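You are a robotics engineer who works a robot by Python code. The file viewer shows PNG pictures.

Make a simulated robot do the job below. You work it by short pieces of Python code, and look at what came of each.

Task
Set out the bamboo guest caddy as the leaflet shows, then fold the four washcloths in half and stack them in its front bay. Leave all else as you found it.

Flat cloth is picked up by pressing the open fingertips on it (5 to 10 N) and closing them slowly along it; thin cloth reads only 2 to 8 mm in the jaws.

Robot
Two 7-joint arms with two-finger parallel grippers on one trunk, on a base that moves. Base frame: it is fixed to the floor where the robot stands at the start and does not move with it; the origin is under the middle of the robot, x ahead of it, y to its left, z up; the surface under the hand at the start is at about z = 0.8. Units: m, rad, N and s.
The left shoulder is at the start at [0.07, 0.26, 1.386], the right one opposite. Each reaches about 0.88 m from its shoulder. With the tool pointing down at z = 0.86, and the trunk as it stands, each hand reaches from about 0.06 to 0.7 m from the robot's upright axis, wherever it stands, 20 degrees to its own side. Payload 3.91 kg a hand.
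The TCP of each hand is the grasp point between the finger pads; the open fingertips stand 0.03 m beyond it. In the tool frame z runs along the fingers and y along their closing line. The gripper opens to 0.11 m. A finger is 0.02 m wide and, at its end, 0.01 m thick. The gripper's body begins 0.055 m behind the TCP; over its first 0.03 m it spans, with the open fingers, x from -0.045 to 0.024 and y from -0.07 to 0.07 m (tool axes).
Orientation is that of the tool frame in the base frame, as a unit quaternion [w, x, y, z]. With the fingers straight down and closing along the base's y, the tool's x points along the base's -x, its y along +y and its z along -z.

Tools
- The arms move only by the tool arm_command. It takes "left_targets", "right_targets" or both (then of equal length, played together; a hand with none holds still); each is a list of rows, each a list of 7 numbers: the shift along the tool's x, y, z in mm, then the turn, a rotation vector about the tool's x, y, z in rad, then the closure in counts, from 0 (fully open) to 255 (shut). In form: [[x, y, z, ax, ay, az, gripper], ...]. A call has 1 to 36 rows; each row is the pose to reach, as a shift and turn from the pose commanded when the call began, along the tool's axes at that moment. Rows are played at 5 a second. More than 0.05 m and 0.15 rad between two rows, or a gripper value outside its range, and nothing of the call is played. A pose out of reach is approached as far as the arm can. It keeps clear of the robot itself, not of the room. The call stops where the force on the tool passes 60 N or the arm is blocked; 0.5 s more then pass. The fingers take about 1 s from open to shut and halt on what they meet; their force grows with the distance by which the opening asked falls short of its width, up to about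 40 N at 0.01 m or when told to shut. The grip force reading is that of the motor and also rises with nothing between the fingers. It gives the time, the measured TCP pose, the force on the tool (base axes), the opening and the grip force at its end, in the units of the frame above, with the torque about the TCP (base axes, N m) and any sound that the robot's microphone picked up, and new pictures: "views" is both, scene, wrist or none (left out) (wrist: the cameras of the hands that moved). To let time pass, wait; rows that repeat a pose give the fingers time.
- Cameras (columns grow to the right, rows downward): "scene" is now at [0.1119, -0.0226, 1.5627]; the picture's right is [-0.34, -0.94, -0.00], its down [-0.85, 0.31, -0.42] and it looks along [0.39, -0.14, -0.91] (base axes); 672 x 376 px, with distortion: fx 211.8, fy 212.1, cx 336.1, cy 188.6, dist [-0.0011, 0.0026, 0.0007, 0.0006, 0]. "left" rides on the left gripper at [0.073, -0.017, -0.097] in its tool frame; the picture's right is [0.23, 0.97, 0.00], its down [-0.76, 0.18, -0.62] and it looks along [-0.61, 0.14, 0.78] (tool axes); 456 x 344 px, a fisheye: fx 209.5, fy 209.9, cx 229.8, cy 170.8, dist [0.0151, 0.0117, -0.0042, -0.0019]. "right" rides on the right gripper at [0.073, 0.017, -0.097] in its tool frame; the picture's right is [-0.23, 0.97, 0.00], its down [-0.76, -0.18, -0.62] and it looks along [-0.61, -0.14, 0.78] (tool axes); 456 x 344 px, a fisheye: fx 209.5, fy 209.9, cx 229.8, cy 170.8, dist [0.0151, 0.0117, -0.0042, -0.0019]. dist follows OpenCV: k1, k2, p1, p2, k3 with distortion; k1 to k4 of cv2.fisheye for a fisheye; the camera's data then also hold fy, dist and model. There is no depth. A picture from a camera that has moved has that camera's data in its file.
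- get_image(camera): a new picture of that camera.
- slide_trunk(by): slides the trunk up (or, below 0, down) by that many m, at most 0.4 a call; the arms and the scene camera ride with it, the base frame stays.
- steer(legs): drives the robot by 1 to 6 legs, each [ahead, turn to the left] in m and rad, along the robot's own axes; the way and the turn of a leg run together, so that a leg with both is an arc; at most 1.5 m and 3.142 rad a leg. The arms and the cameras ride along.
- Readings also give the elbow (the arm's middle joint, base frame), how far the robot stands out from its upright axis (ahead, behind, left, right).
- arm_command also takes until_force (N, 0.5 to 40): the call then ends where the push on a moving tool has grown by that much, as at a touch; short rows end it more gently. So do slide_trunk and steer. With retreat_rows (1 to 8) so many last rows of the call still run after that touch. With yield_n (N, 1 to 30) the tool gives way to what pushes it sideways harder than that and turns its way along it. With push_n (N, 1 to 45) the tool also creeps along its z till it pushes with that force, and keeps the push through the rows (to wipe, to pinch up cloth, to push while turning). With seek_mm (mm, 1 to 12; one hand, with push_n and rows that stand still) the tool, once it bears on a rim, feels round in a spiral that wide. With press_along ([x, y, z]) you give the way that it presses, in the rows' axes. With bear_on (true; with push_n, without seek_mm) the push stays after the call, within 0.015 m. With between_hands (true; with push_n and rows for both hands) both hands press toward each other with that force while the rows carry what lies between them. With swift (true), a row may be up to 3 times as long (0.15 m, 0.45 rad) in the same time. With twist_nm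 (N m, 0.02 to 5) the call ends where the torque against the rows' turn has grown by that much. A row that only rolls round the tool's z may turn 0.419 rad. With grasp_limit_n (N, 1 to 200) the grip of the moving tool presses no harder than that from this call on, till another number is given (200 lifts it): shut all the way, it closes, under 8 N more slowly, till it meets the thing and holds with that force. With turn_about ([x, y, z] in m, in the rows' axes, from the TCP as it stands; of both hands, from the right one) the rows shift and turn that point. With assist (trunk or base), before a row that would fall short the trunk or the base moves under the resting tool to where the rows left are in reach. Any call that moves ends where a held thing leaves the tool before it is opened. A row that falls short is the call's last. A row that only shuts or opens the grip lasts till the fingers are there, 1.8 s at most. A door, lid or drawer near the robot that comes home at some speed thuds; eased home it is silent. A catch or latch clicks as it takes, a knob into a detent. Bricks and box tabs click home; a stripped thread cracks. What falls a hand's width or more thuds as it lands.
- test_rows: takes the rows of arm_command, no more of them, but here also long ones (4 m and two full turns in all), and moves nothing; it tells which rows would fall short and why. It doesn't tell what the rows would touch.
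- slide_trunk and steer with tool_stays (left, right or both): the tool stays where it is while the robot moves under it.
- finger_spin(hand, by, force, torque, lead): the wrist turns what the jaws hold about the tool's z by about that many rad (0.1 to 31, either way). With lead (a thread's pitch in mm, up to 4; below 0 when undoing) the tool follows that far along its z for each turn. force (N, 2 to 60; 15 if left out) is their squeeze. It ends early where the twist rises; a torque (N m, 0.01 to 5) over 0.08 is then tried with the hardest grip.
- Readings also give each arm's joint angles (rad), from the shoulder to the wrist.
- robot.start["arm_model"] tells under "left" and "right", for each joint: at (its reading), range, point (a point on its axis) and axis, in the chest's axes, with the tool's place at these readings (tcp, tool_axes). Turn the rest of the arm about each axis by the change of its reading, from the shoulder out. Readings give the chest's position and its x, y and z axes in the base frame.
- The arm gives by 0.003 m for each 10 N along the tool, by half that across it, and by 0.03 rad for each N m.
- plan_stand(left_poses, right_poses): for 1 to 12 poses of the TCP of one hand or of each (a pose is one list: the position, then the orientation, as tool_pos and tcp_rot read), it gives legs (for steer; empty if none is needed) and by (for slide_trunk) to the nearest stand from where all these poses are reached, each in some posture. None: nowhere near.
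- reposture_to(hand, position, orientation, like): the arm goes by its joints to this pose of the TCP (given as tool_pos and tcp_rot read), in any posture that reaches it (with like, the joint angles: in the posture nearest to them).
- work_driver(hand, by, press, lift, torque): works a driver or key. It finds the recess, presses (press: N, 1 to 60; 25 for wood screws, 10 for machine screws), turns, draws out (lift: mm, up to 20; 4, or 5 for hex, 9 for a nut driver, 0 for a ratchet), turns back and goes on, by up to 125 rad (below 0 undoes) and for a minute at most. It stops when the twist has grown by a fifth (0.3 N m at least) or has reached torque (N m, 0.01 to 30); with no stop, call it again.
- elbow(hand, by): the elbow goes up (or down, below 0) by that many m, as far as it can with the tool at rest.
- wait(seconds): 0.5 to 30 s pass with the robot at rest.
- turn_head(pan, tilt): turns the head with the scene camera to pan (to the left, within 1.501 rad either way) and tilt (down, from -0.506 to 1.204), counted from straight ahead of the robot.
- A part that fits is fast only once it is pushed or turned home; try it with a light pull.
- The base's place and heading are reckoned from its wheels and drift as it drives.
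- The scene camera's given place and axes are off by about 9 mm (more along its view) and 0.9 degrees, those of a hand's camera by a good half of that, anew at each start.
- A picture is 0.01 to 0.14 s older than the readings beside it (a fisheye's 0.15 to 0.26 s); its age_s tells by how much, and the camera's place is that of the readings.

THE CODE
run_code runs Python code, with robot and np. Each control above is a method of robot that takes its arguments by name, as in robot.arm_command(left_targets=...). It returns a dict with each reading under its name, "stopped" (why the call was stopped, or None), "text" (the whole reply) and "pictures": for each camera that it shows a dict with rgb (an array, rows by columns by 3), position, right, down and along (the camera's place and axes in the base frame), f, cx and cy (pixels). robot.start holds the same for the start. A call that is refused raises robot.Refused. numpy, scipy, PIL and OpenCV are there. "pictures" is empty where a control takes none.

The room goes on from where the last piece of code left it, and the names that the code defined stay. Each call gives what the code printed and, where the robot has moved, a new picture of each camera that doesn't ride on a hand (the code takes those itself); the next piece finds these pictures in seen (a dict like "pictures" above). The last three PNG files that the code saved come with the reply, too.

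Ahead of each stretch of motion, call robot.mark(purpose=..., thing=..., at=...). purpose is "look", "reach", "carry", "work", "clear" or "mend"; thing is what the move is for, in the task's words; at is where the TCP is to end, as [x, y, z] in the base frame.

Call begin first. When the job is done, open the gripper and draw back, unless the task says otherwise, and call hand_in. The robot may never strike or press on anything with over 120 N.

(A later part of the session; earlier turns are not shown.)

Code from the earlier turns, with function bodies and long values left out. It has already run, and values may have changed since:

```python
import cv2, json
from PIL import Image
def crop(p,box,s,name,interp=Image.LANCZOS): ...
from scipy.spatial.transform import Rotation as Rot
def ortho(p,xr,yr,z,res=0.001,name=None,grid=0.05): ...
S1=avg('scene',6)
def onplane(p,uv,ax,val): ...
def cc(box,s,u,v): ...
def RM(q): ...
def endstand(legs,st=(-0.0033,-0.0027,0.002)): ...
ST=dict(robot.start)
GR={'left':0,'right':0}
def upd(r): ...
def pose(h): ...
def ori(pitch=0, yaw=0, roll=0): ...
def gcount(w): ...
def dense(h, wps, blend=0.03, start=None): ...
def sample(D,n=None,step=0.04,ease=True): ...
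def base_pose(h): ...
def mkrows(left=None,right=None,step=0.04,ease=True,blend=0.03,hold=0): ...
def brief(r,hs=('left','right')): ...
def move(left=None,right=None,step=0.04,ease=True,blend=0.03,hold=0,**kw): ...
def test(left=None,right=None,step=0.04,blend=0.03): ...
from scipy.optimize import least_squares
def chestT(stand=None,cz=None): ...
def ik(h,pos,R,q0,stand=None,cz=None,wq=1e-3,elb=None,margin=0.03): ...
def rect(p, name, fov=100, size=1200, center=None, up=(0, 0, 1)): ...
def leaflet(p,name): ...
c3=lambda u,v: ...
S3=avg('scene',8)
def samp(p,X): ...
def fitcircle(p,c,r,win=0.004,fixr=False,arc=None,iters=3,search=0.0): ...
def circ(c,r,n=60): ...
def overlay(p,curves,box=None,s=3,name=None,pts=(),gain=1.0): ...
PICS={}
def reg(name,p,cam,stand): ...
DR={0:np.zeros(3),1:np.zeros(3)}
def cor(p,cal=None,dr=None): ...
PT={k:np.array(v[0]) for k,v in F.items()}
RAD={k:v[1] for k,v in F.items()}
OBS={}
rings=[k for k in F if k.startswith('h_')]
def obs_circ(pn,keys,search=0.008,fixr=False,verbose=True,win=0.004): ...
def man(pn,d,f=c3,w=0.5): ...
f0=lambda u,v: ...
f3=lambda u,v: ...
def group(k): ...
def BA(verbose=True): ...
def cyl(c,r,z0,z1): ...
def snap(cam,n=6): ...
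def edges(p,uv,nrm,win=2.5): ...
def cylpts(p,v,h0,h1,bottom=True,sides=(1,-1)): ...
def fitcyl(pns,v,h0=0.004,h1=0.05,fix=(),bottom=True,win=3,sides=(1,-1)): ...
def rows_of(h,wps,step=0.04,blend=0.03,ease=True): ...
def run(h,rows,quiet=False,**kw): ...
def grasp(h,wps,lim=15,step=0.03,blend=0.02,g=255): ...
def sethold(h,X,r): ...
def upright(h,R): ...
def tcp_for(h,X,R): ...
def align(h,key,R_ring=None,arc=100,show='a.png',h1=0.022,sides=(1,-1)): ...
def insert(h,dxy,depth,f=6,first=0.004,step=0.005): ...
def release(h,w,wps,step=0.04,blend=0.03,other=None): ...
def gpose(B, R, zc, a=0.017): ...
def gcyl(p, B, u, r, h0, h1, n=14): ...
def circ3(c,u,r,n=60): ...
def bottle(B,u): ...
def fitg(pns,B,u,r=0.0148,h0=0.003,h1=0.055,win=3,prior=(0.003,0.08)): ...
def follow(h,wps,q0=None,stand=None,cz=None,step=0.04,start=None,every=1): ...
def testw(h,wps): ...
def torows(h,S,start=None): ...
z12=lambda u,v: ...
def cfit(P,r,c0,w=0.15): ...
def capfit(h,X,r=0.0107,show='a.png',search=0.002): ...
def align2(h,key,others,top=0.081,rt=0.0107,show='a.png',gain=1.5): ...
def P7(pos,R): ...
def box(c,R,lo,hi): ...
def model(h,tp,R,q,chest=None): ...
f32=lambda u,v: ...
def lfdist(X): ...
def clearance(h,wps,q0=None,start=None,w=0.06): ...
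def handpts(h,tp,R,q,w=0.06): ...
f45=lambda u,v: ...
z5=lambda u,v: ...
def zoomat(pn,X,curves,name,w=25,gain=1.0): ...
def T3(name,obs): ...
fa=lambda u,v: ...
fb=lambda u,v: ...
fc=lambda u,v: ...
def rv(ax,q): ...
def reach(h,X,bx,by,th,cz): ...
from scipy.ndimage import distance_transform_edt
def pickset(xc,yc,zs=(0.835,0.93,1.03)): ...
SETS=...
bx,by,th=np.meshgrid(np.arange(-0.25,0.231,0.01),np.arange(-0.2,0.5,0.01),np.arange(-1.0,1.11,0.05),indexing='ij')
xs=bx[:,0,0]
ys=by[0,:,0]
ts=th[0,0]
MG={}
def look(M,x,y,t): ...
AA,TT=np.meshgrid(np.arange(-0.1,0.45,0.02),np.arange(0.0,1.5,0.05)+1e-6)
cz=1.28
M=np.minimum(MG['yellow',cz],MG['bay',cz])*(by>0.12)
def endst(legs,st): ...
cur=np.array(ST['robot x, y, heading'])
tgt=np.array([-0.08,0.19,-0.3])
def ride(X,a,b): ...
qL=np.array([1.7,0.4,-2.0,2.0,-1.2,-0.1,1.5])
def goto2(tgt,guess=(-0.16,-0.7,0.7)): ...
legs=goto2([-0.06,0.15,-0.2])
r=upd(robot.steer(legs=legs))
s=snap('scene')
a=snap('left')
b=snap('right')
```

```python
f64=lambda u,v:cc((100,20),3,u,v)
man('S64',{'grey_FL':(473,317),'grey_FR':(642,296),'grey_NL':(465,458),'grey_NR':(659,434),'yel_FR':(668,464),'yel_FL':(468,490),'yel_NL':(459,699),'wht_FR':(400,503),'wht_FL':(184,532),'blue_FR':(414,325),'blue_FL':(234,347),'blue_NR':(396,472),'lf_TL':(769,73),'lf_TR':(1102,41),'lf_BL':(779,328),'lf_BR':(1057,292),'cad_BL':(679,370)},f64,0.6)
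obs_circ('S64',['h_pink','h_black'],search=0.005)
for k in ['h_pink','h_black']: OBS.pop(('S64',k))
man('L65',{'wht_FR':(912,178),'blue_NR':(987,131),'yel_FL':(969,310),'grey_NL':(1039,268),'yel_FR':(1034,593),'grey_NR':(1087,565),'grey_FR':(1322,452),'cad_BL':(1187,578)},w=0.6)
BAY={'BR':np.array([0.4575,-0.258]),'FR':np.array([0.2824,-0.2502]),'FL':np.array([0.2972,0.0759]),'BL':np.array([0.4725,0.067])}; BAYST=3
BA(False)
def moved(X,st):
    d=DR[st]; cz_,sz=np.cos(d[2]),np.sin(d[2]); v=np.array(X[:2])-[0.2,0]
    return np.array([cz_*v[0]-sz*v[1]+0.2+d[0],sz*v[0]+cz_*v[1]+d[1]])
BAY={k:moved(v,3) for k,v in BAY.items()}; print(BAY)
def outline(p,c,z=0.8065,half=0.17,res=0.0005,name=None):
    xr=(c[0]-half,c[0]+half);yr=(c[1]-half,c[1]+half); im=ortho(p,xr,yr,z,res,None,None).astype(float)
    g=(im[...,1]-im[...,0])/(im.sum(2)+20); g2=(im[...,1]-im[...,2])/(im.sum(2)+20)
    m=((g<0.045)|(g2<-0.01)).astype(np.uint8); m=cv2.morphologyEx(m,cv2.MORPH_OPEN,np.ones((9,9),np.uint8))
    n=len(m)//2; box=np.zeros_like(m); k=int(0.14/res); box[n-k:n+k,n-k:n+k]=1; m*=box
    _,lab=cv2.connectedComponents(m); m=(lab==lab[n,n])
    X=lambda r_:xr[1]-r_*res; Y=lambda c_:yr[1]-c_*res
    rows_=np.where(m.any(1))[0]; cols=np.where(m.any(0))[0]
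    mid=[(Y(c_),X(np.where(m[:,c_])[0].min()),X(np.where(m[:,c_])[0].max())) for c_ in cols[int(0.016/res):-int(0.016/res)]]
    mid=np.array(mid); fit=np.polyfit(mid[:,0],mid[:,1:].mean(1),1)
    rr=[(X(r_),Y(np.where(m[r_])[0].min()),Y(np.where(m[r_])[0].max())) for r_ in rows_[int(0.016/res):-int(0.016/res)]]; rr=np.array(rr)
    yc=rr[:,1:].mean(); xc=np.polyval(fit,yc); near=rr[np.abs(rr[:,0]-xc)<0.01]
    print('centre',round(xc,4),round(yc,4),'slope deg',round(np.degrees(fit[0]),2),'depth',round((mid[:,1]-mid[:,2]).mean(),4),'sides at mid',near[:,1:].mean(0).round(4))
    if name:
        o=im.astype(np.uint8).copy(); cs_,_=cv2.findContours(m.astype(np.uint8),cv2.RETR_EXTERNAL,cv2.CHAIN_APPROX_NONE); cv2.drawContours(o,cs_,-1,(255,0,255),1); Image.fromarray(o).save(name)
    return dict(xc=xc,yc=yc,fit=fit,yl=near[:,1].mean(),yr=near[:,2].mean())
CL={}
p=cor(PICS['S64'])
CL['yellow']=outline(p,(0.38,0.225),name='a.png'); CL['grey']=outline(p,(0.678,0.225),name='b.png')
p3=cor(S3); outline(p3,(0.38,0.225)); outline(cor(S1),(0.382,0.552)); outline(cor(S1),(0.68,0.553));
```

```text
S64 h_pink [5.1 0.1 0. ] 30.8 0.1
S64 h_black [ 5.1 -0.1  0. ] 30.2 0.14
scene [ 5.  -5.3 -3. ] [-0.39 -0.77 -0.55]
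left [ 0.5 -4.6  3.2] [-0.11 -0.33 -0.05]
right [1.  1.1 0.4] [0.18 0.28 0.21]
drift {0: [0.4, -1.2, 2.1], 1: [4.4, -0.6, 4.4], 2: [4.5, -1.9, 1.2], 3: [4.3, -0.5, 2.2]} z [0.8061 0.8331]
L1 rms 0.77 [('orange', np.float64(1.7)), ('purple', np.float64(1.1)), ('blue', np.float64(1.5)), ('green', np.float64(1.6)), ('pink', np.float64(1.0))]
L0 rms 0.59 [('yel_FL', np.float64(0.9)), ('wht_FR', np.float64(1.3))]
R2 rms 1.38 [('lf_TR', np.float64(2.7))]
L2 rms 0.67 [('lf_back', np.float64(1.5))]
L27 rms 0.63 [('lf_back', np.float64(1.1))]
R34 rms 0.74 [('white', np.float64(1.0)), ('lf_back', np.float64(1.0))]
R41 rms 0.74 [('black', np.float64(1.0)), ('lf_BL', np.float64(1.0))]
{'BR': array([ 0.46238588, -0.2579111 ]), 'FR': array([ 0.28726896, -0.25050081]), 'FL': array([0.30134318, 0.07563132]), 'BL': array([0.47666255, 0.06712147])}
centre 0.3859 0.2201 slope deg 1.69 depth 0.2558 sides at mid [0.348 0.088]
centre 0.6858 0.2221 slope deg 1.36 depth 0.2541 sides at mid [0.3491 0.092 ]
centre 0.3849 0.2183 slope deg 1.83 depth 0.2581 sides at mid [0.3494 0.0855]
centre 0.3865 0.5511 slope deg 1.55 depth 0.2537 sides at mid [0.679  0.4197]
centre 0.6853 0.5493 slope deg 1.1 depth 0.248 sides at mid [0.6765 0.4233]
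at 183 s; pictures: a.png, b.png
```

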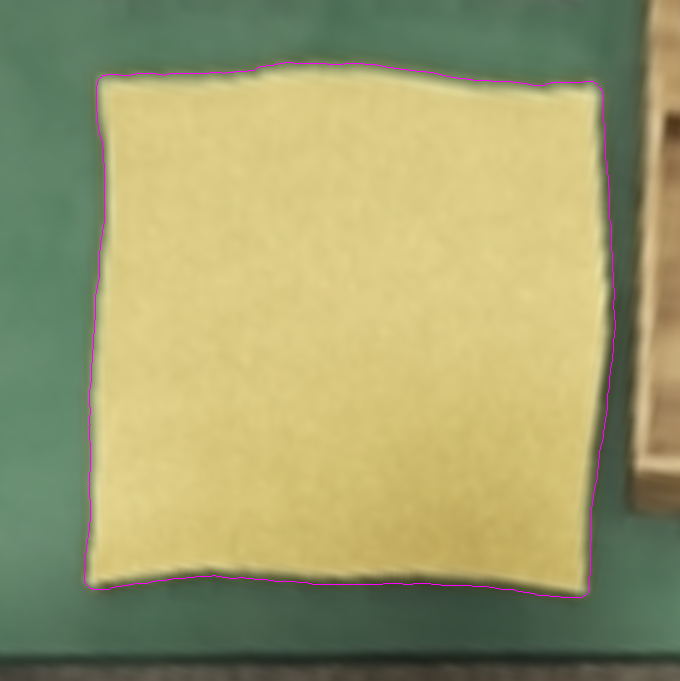

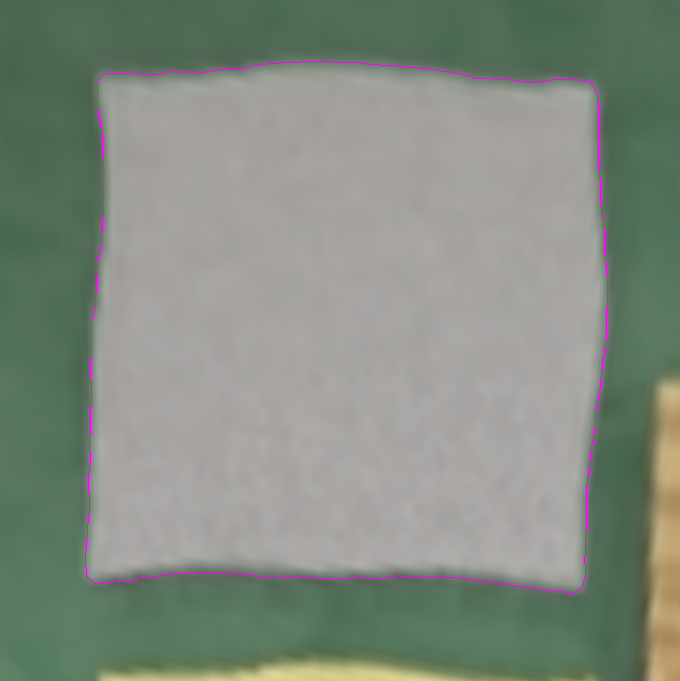

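```python
def pinch_poses(xc,yc,slope,z,half=0.096):
    t=np.radians(slope); d=np.array([np.sin(t),np.cos(t),0]); c=np.array([xc,yc,z])
    return (c+d*half,ori(0,-90-slope)),(c-d*half,ori(0,90-slope))
(PL,RL),(PR,RR)=pinch_poses(0.384,0.220,1.5,0.845)
g0=gcount(0.044)
wl=[(PL+[0,0.02,0.08],RL,g0),(PL,RL,g0)]; wr=[(PR+[-0.01,-0.025,0.10],RR,g0),(PR+[0,0,0.05],RR,g0),(PR,RR,g0)]
t=test(wl,wr)
if 'every row' in t['text']:
    robot.mark(purpose='reach',thing='the yellow washcloth',at=list(PL))
    r=move(wl,wr,hold=2)
    a=snap('left'); b=snap('right'); print(a,b)
    def both(a,b,c,name='a.png',z=0.8065,half=0.19):
        ims=[ortho(cor(PICS[n]),(c[0]-half,c[0]+half),(c[1]-half,c[1]+half),z,0.0005,None,0.05) for n in (a,b)]
        Image.fromarray(np.hstack(ims)).save(name)
    both(a,b,(0.384,0.22)); crop(PICS[a],(0,0,456,344),2.5,'b.png')
```

```text
12 rows: every row is in reach
t 185.7 stopped: None | base [-0.0519, 0.1475, -0.183] chest z 1.2788
  left [0.3865, 0.3153, 0.8447] [-0.001, 0.716, 0.698, 0.0] F [0.2, 0.3, -0.3] M [-0.04, 0.03, 0.01] w 0.0445 g 0.2 elb [0.415, 0.514, 1.2311] q [1.475, 0.595, -2.135, 2.021, -1.035, -0.326, 1.517]
  right [0.3816, 0.1237, 0.8445] [-0.001, -0.697, 0.717, 0.001] F [0.0, 0.1, 0.0] M [0.0, 0.01, 0.0] w 0.0452 g 0.0 elb [0.338, -0.077, 1.224] q [1.461, -0.237, -2.087, 1.407, -1.072, -0.024, 1.508]
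  ! left joints allow a turn about the tool's z of: [4.538, -1.571]
  ! right joints allow a turn about the tool's z of: [1.571, -4.712]
L67 R68
at 186 s; pictures: scene, a.png, b.png
```

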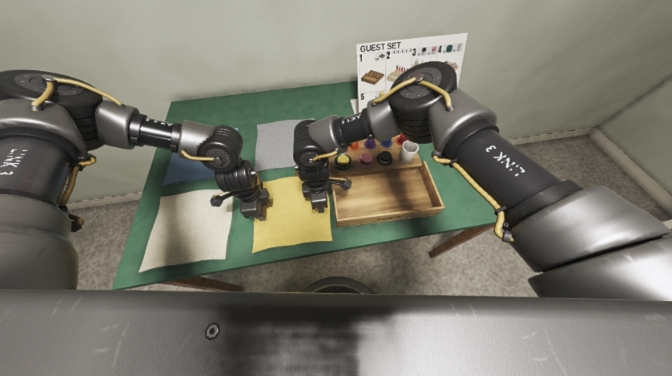

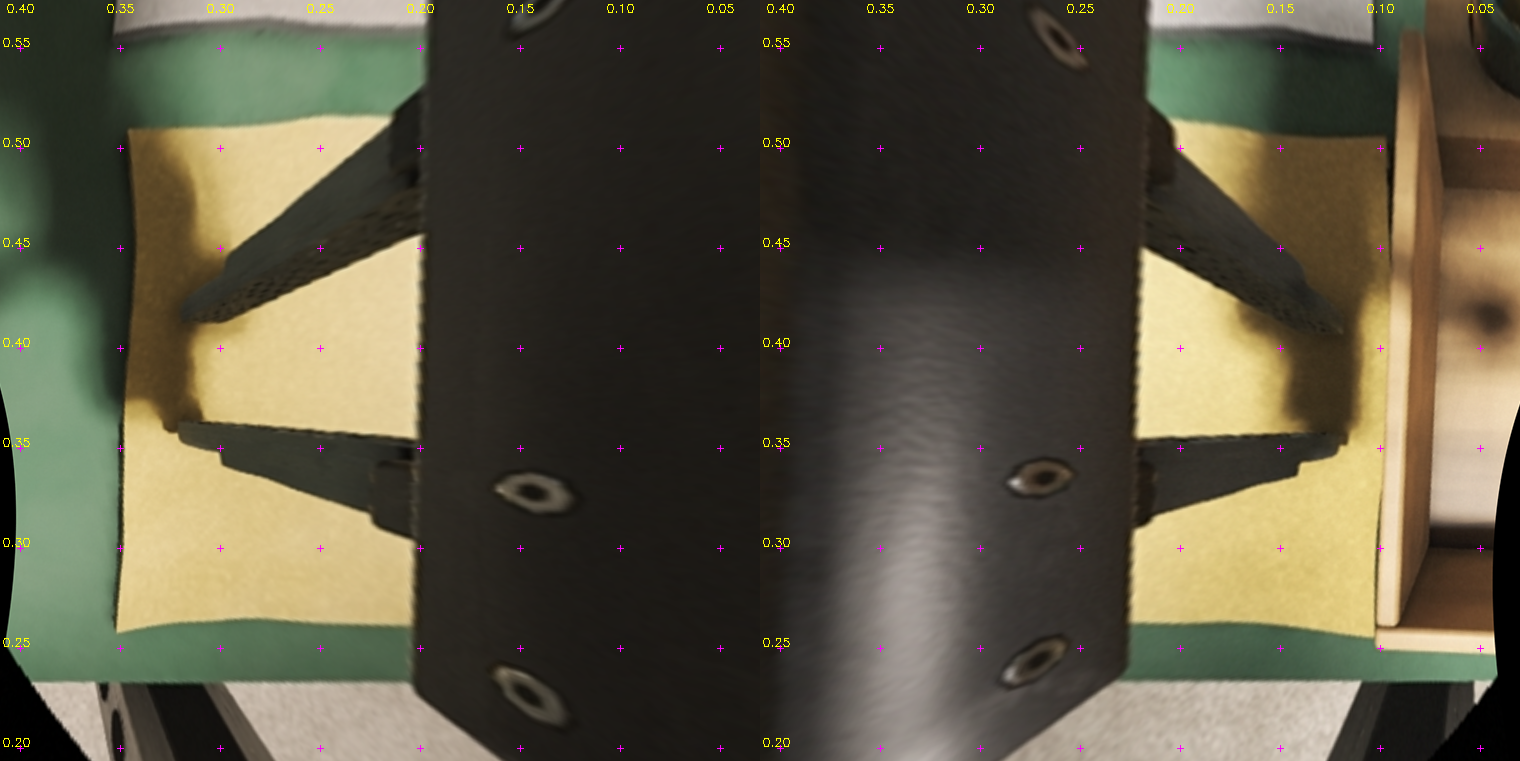

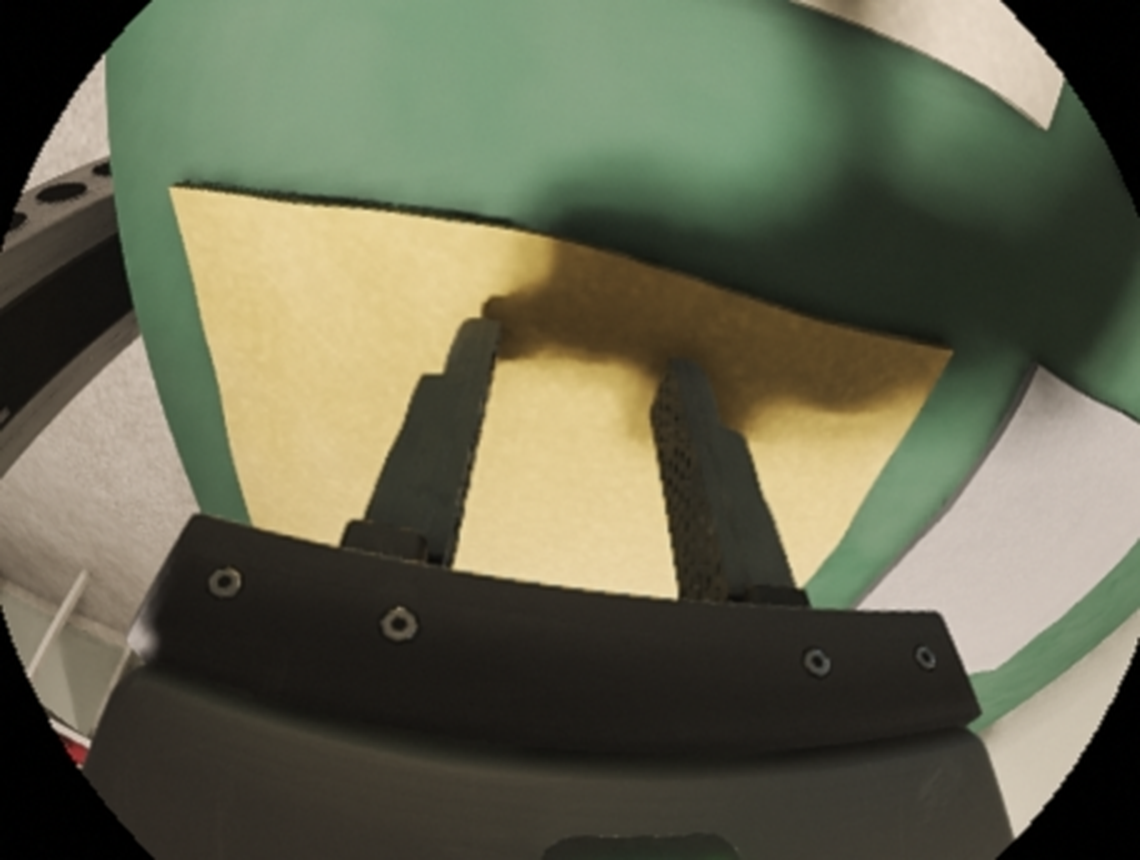

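```python
def pinch(dzl,dzr,w0=0.044,push=7,hold=4,dl=(0,0),dr=(0,0),stepw=0.0055):
    out={}
    for h,dz,d in(('left',dzl,dl),('right',dzr,dr)):
        _,R=pose(h); s=list(R.T@np.array([d[0],d[1],-dz])*1000)
        rows=[s+[0,0,0,gcount(w0)]]*hold+[s+[0,0,0,gcount(w)] for w in np.arange(w0-stepw,0.003,-stepw)]+[s+[0,0,0,255]]*2
        out[h+'_targets']=[[float(x) for x in r_] for r_ in rows]; GR[h]=255
    r=upd(robot.arm_command(**out,push_n=push,grasp_limit_n=30)); brief(r); return r
robot.mark(purpose='work',thing='the yellow washcloth',at=[0.3865,0.3153,0.834])
r=pinch(0.007,0.007,hold=5)
a=snap('left'); b=snap('right'); s=snap('scene')
def hands(a,b,name='a.png',gain=1.0):
    Image.fromarray(np.hstack([overlay(PICS[n],[],(20,0,436,290),2,None,gain=gain) for n in (a,b)])).save(name)
hands(a,b); crop(PICS[s],(220,140,380,270),7,'b.png')
```

```text
t 189.3 stopped: None | base [-0.0519, 0.1475, -0.183] chest z 1.2789
  left [0.3869, 0.3151, 0.8334] [0.001, 0.716, 0.698, -0.002] F [-0.1, -0.3, 7.4] M [-0.04, 0.07, -0.03] w 0.0042 g 39.9 elb [0.413, 0.515, 1.221] q [1.445, 0.597, -2.133, 1.99, -1.014, -0.337, 1.482]
  right [0.3808, 0.124, 0.8331] [0.003, -0.697, 0.717, -0.001] F [-0.4, -0.5, 8.3] M [-0.08, 0.02, -0.02] w 0.0042 g 39.9 elb [0.3361, -0.076, 1.215] q [1.436, -0.241, -2.1, 1.384, -1.056, -0.044, 1.492]
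  ! left joints allow a turn about the tool's z of: [4.538, -1.571]
  ! right joints allow a turn about the tool's z of: [1.745, -4.712]
at 189 s; pictures: scene, a.png, b.png
```

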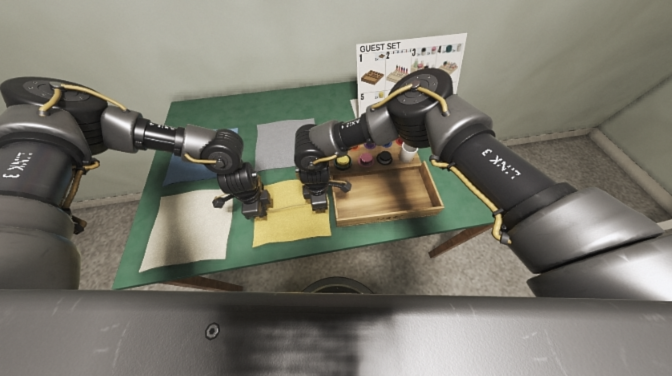

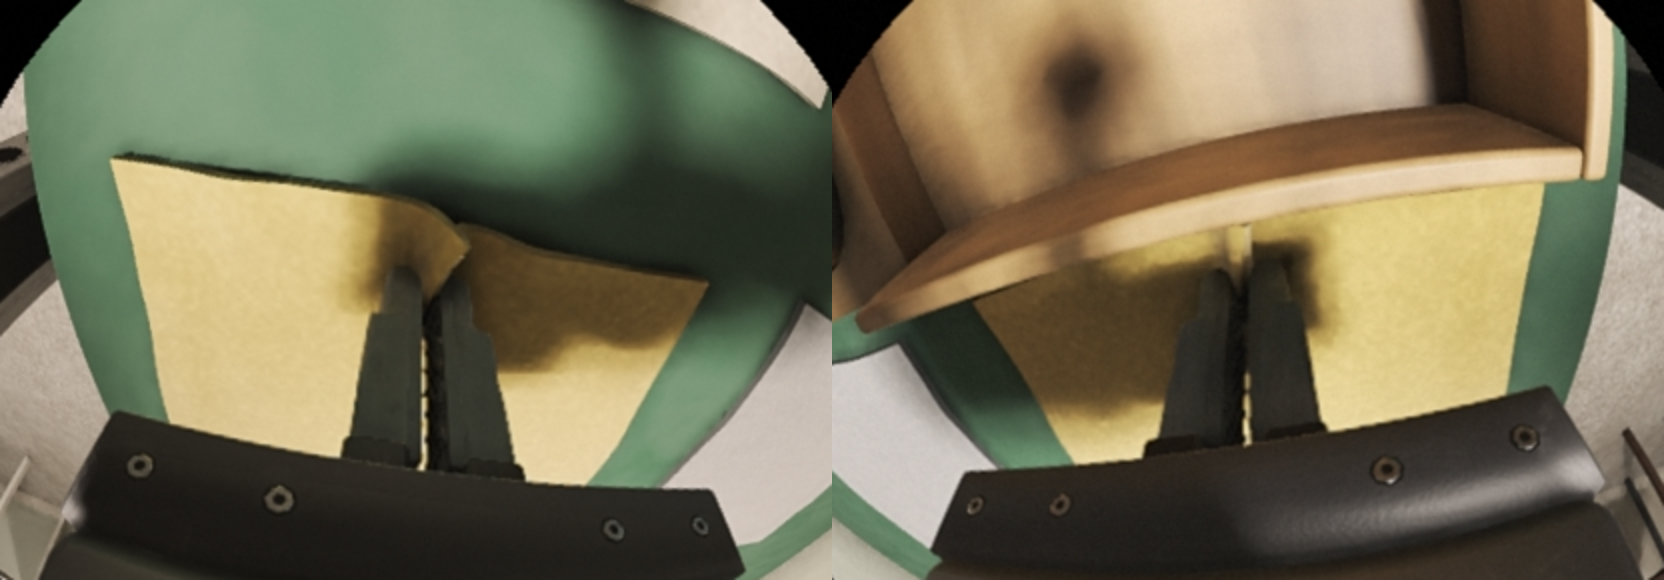

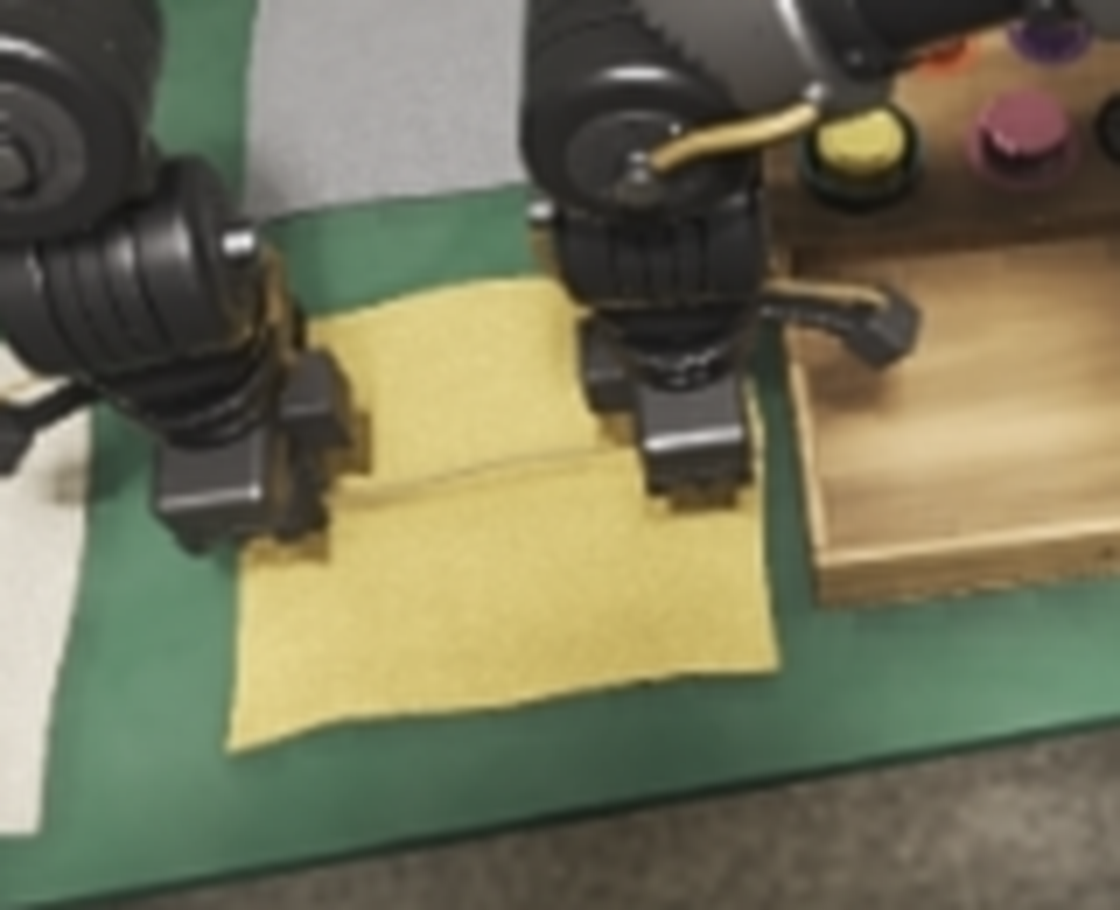

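```python
def two(path,half=None,step=0.03,blend=0.03,hold=0,dotest=True,**kw):
    # path: (xc,yc,z,slope[,lean]) of the point midway between the hands
    pl,_=pose('left');pr,_=pose('right'); half=half or np.linalg.norm((pl-pr)[:2])/2
    wl=[];wr=[]
    for w in path:
        (a,Ra),(b,Rb_)=pinch_poses(w[0],w[1],w[3],w[2],half)
        if len(w)>4:
            t=np.radians(w[3]); L=Rot.from_rotvec(np.array([np.sin(t),np.cos(t),0])*np.radians(w[4])).as_matrix(); Ra=L@Ra;Rb_=L@Rb_
        wl.append((a,Ra));wr.append((b,Rb_))
    Dl=dense('left',wl,blend);Dr=dense('right',wr,blend)
    n=max(len(sample(Dl,None,step)[0]),len(sample(Dr,None,step)[0]))
    rl=torows('left',sample(Dl,n,step));rr=torows('right',sample(Dr,n,step)); rows=dict(left_targets=rl+[rl[-1]]*hold,right_targets=rr+[rr[-1]]*hold)
    t=robot.test_rows(**rows)
    if 'every row' not in t['text']: print('NOT MOVED:',t['text']); return None
    r=upd(robot.arm_command(**rows,**kw)); brief(r); return r
robot.mark(purpose='work',thing='the yellow washcloth',at=[0.3865,0.3153,1.0])
r=two([(0.3838,0.2196,1.0,1.8)],half=0.095,step=0.025,hold=2)
a=snap('left'); b=snap('right'); s=snap('scene')
hands(a,b); crop(PICS[s],(190,120,390,270),6,'b.png')
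```

```text
t 191.6 stopped: None | base [-0.0519, 0.1475, -0.183] chest z 1.2821
  left [0.386, 0.3147, 0.9975] [-0.002, 0.718, 0.697, 0.001] F [0.3, -0.2, -0.4] M [-0.01, 0.06, -0.06] w 0.0042 g 40.1 elb [0.406, 0.532, 1.345] q [1.812, 0.646, -2.012, 2.285, -1.229, -0.04, 1.744]
  right [0.3822, 0.1249, 0.9974] [-0.003, -0.698, 0.716, 0.001] F [0.1, 0.5, -0.4] M [-0.02, 0.01, -0.01] w 0.0042 g 39.4 elb [0.34, -0.095, 1.34] q [1.756, -0.182, -1.888, 1.63, -1.211, 0.166, 1.655]
  ! left joints allow a turn about the tool's z of: [4.712, -1.222]
  ! right joints allow a turn about the tool's z of: [1.396, -3.665]
at 192 s; pictures: scene, a.png, b.png
```

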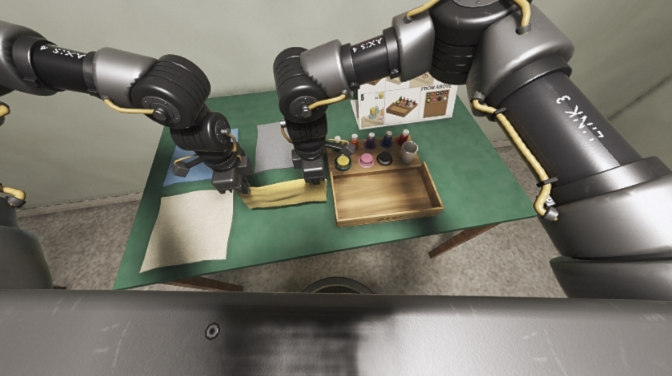

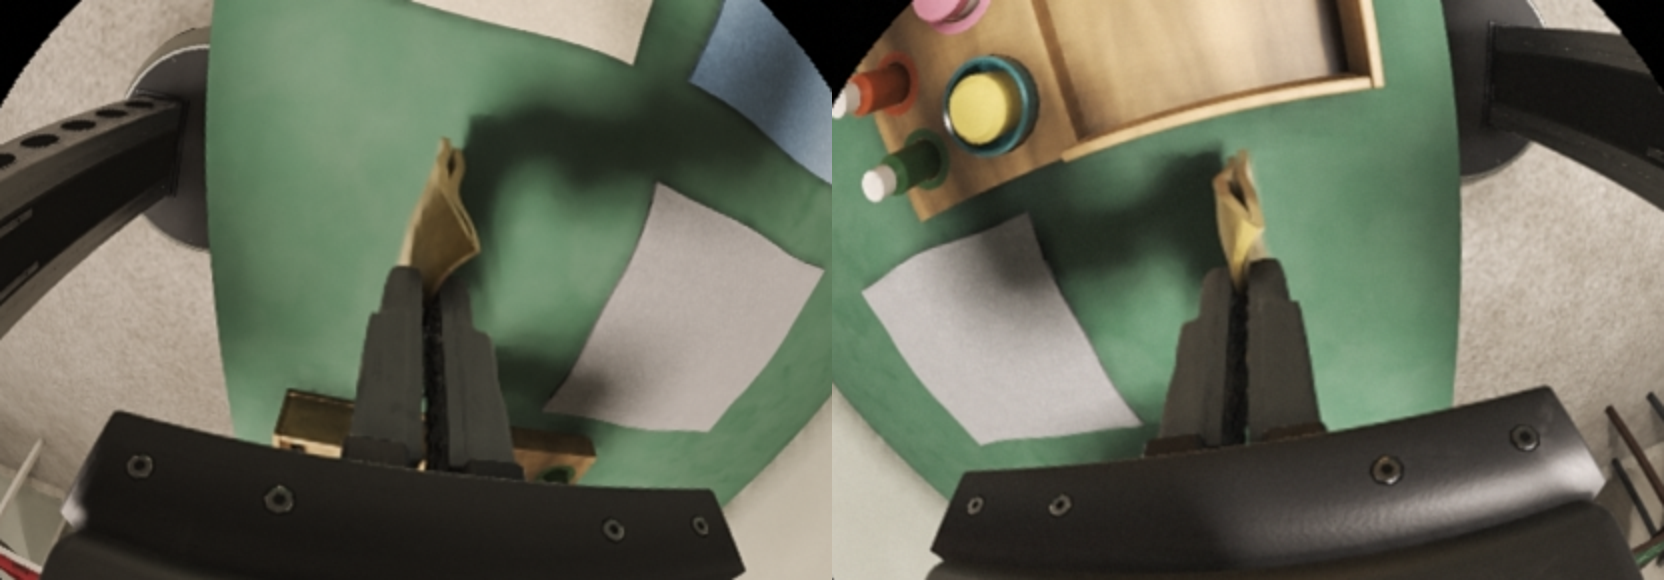

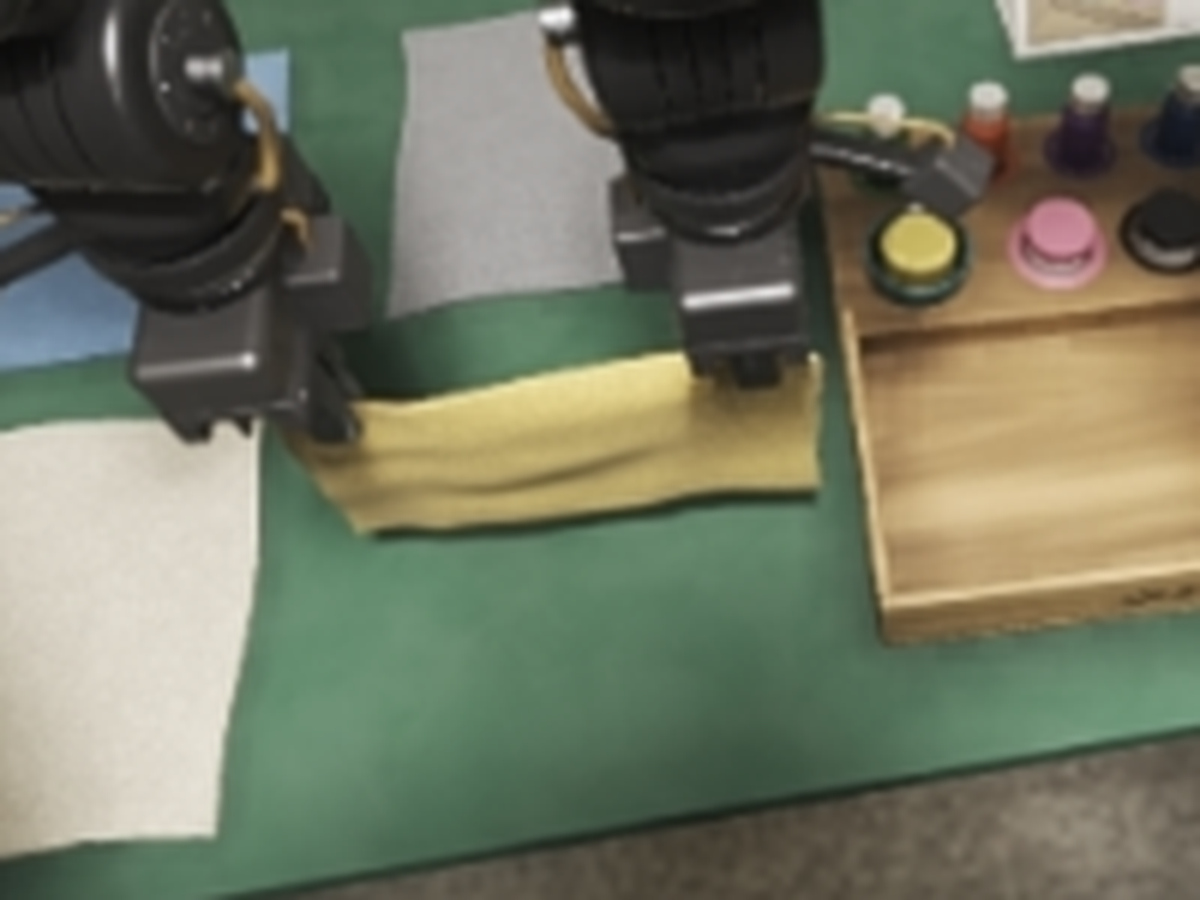

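```python
p=cor(PICS[s]); f6=lambda u,v:cc((190,120),6,u,v)
print('bottom edge',[onplane(p,f6(*x),0,0.382).round(3) for x in [(818,490),(580,512),(360,532)]])
def bay(u,z,v=0.0,lean=None):
    f=(BAY['FR']+BAY['FL'])/2; b=(BAY['BR']+BAY['BL'])/2; e=(b-f)/np.linalg.norm(b-f); n=np.array([-e[1],e[0]]); c=f+e*u+n*v
    o=(c[0],c[1],z,float(np.degrees(np.arctan2(-e[1],e[0]))))
    return o if lean is None else o+(lean,)
print(bay(0,0),bay(0.175,0))
robot.mark(purpose='carry',thing='the yellow washcloth',at=[0.43,0.0,0.85])
r=two([(0.37,0.17,1.015,2.0),bay(0.022,1.015,0.01),bay(0.018,0.958)],half=0.095,step=0.03,hold=2)
a=snap('left'); b=snap('right'); s=snap('scene')
hands(a,b); crop(PICS[s],(300,120,500,270),6,'b.png')
```

```text
bottom edge [array([0.382, 0.102, 0.83 ]), array([0.382, 0.231, 0.848]), array([0.382, 0.343, 0.864])]
(np.float64(0.2943060658263472), np.float64(-0.08743474746094049), 0, 2.601128507499538) (np.float64(0.4691257591473036), np.float64(-0.09537671366376146), 0, 2.601128507499538)
t 195.7 stopped: None | base [-0.0519, 0.1475, -0.183] chest z 1.2803
  left [0.3162, 0.0063, 0.9576] [-0.001, 0.725, 0.689, 0.001] F [0.3, -0.1, -0.4] M [-0.04, 0.06, -0.04] w 0.0042 g 39.9 elb [0.395, 0.21, 1.311] q [1.686, -0.225, -1.922, 1.724, -1.185, 0.054, 2.075]
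  right [0.307, -0.1832, 0.9576] [-0.001, -0.692, 0.722, 0.0] F [0.2, 0.5, -0.3] M [-0.03, 0.02, 0.01] w 0.0042 g 39.8 elb [0.238, -0.387, 1.313] q [1.717, 0.654, -2.037, 2.187, -1.196, -0.115, 1.342]
  ! left joints allow a turn about the tool's z of: [3.316, -0.873]
  ! right joints allow a turn about the tool's z of: [1.571, -4.363]
at 196 s; pictures: scene, a.png, b.png
```

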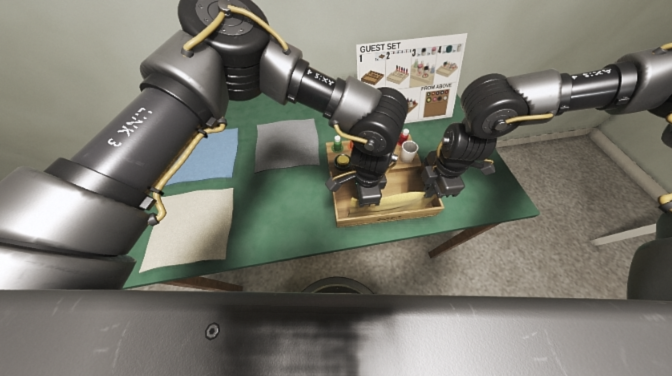

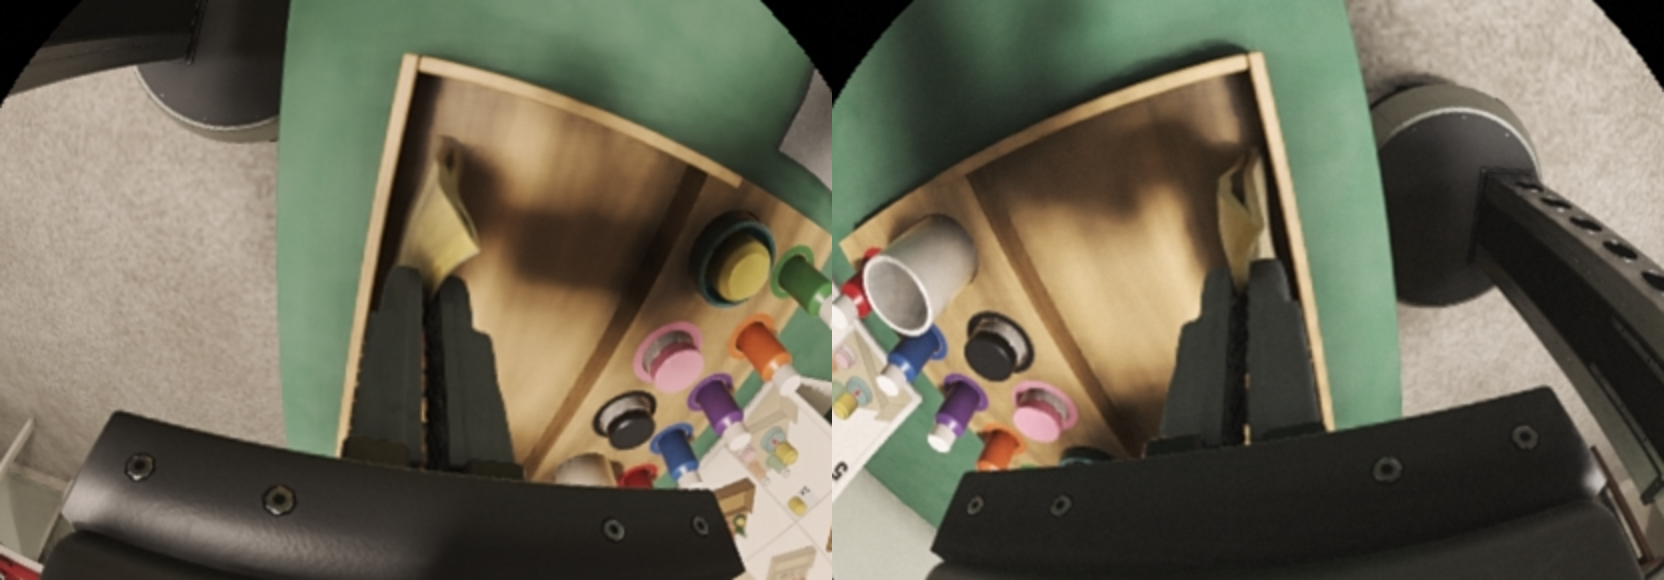

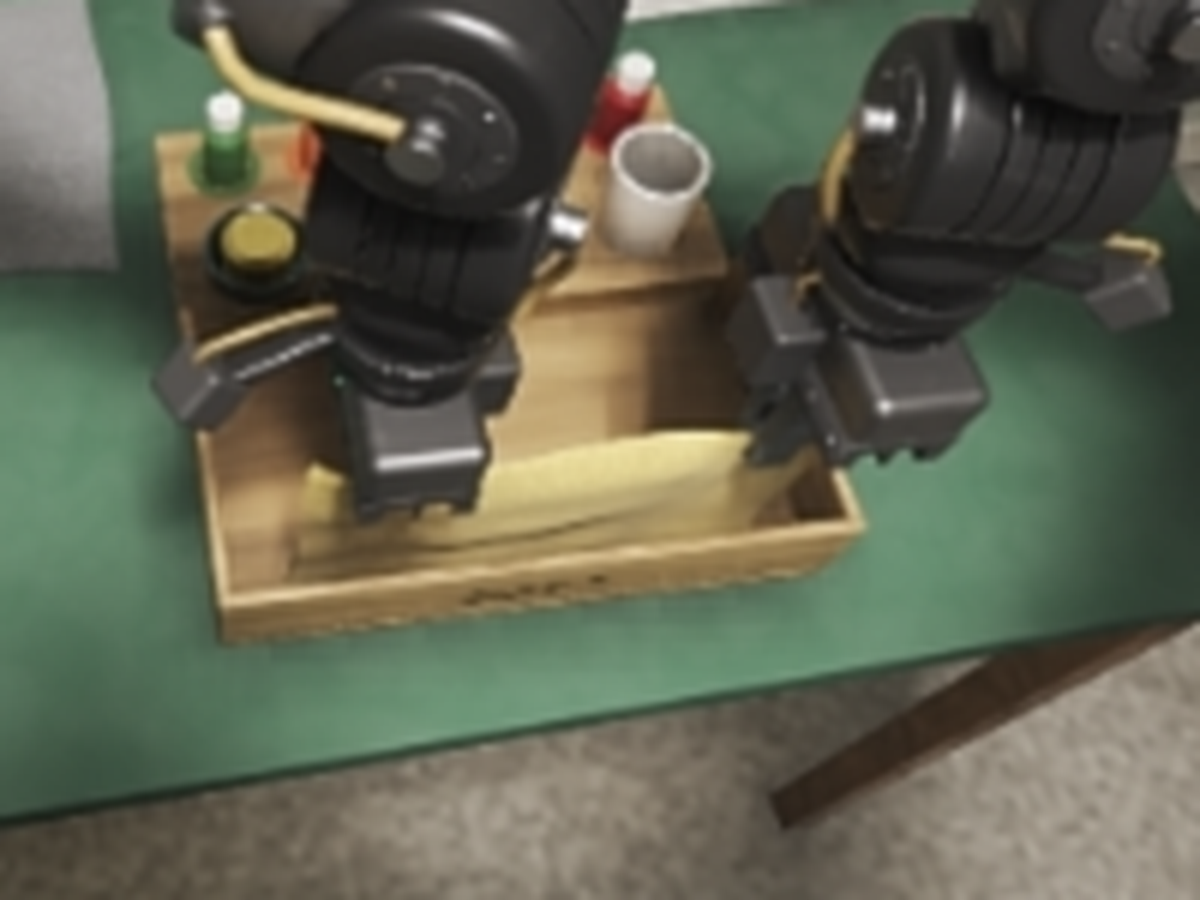

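```python
r=two([bay(0.036,0.938),bay(0.09,0.89),bay(0.122,0.862),bay(0.136,0.852)],half=0.095,step=0.016,blend=0.02,hold=2)
a=snap('left'); b=snap('right'); s=snap('scene')
hands(a,b); crop(PICS[s],(300,120,500,270),6,'b.png')
```

```text
t 200.4 stopped: None | base [-0.0519, 0.1475, -0.183] chest z 1.2816
  left [0.4344, 0.0014, 0.8528] [-0.001, 0.722, 0.692, 0.0] F [-0.7, -0.2, 0.9] M [-0.04, 0.15, -0.04] w 0.0042 g 39.5 elb [0.39, 0.205, 1.23] q [1.473, -0.248, -2.121, 1.129, -1.052, 0.129, 1.578]
  right [0.4252, -0.1888, 0.8527] [-0.002, -0.688, 0.725, 0.001] F [-0.9, 0.7, 0.8] M [-0.04, 0.08, 0.0] w 0.0042 g 40.4 elb [0.284, -0.327, 1.243] q [1.504, 0.452, -2.093, 1.525, -1.021, -0.033, 0.948]
  ! left joints allow a turn about the tool's z of: [4.887, -1.745]
  ! right joints allow a turn about the tool's z of: [2.269, -4.014]
at 200 s; pictures: scene, a.png, b.png
```

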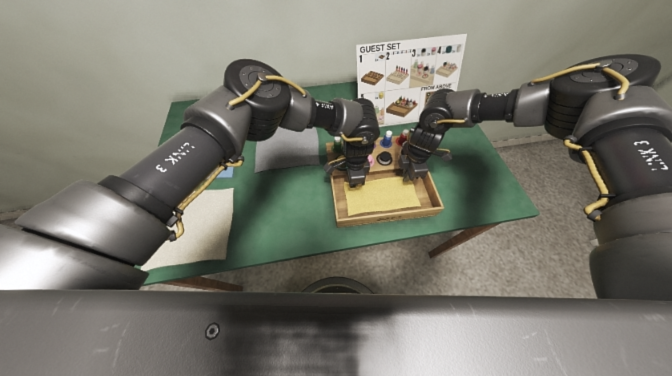

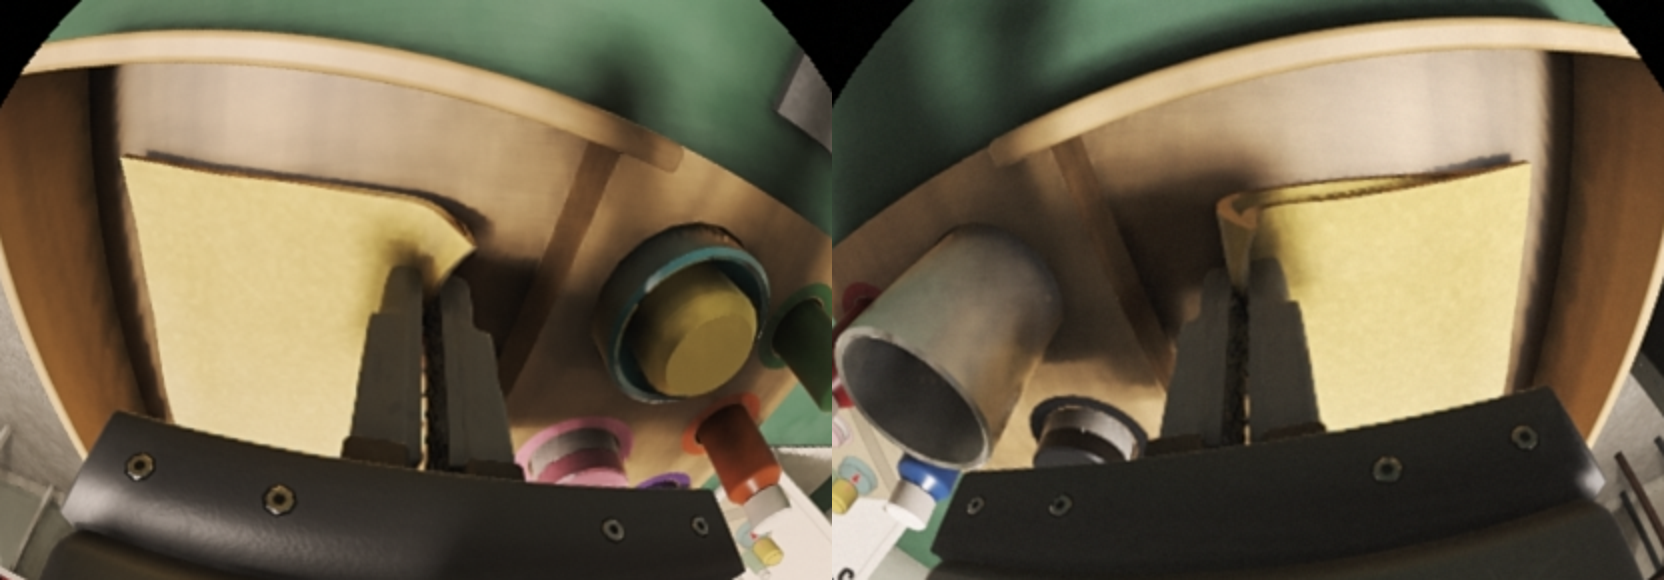

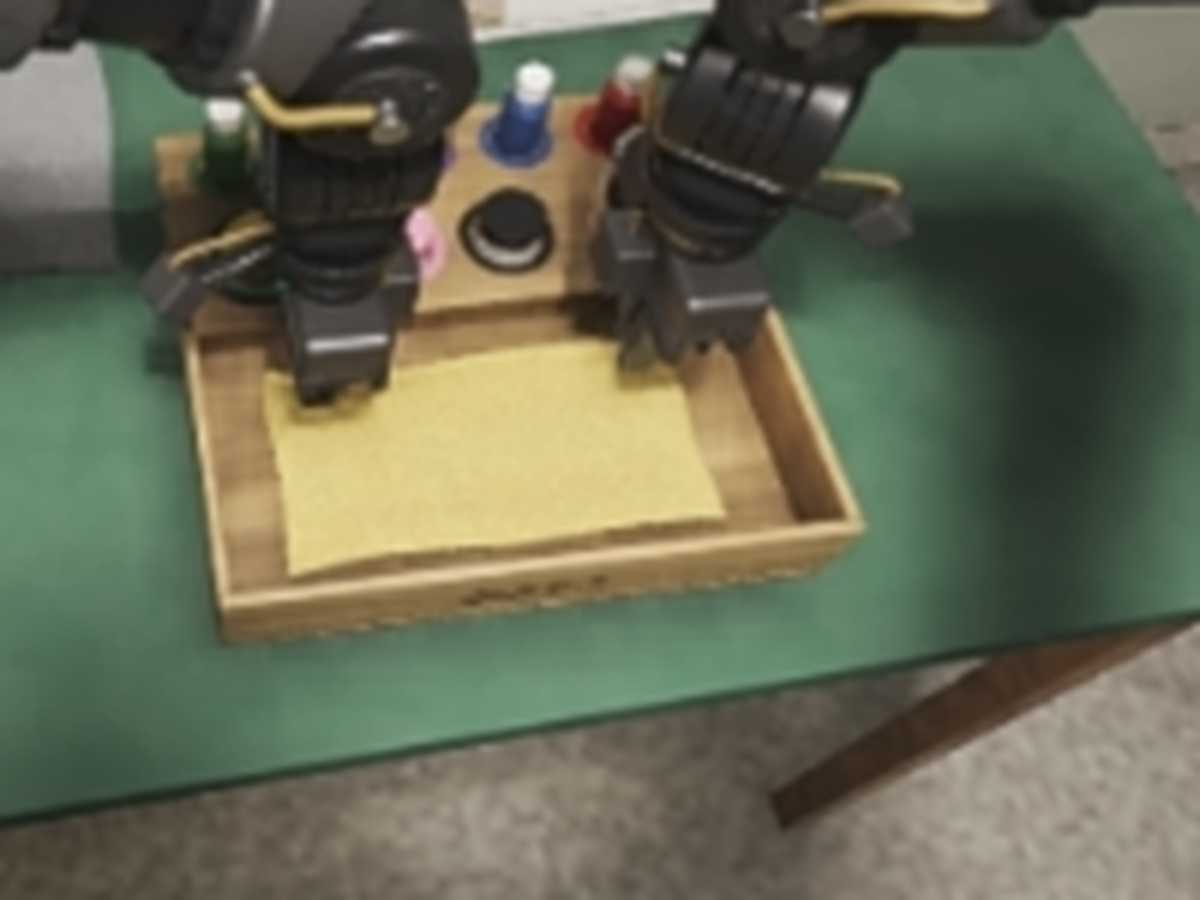

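```python
def letgo(path,w=0.022,step=0.03,hold=0,wend=0.044):
    pl,Rl_=pose('left');pr,Rr_=pose('right'); out={}; e=(BAY['BR']+BAY['BL']-BAY['FR']-BAY['FL']); e=np.r_[e/np.linalg.norm(e),0]
    for h,p_,R in(('left',pl,Rl_),('right',pr,Rr_)):
        rows=[]
        for du,dz,ww in[(0.004,0.0,w),(0.009,0.004,w),(0.016,0.016,w),(0.018,0.04,w)]+path:
            rows.append([float(x) for x in R.T@(e*du+[0,0,dz])*1000]+[0,0,0,gcount(ww)])
        out[h+'_targets']=rows+[rows[-1]]*hold; GR[h]=rows[-1][6]
    r=upd(robot.arm_command(**out)); brief(r); return r
robot.mark(purpose='clear',thing='the yellow washcloth',at=[0.45,0.0,0.97])
r=letgo([(0.014,0.075,0.033),(0.008,0.105,0.044),(0.005,0.118,0.044)],hold=1)
a=snap('left'); b=snap('right'); s=snap('scene')
hands(a,b); crop(PICS[s],(300,120,500,270),6,'b.png'); both(a,b,(0.382,-0.091),'c.png',z=0.817)
```

```text
t 202.2 stopped: None | base [-0.0519, 0.1475, -0.183] chest z 1.2811
  left [0.4392, 0.0011, 0.9705] [0.001, 0.722, 0.692, 0.001] F [0.4, 0.1, -0.4] M [-0.02, 0.06, 0.0] w 0.0442 g 0.1 elb [0.402, 0.224, 1.311] q [1.684, -0.183, -1.957, 1.312, -1.204, 0.208, 1.653]
  right [0.4302, -0.19, 0.9705] [0.001, -0.688, 0.726, 0.001] F [-0.1, 0.4, -0.2] M [-0.04, -0.01, -0.01] w 0.0442 g 0.0 elb [0.273, -0.344, 1.322] q [1.728, 0.508, -2.019, 1.689, -1.183, 0.093, 1.038]
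  ! left joints allow a turn about the tool's z of: [5.061, -1.396]
  ! right joints allow a turn about the tool's z of: [1.92, -4.189]
at 202 s; pictures: scene, a.png, b.png, c.png
```

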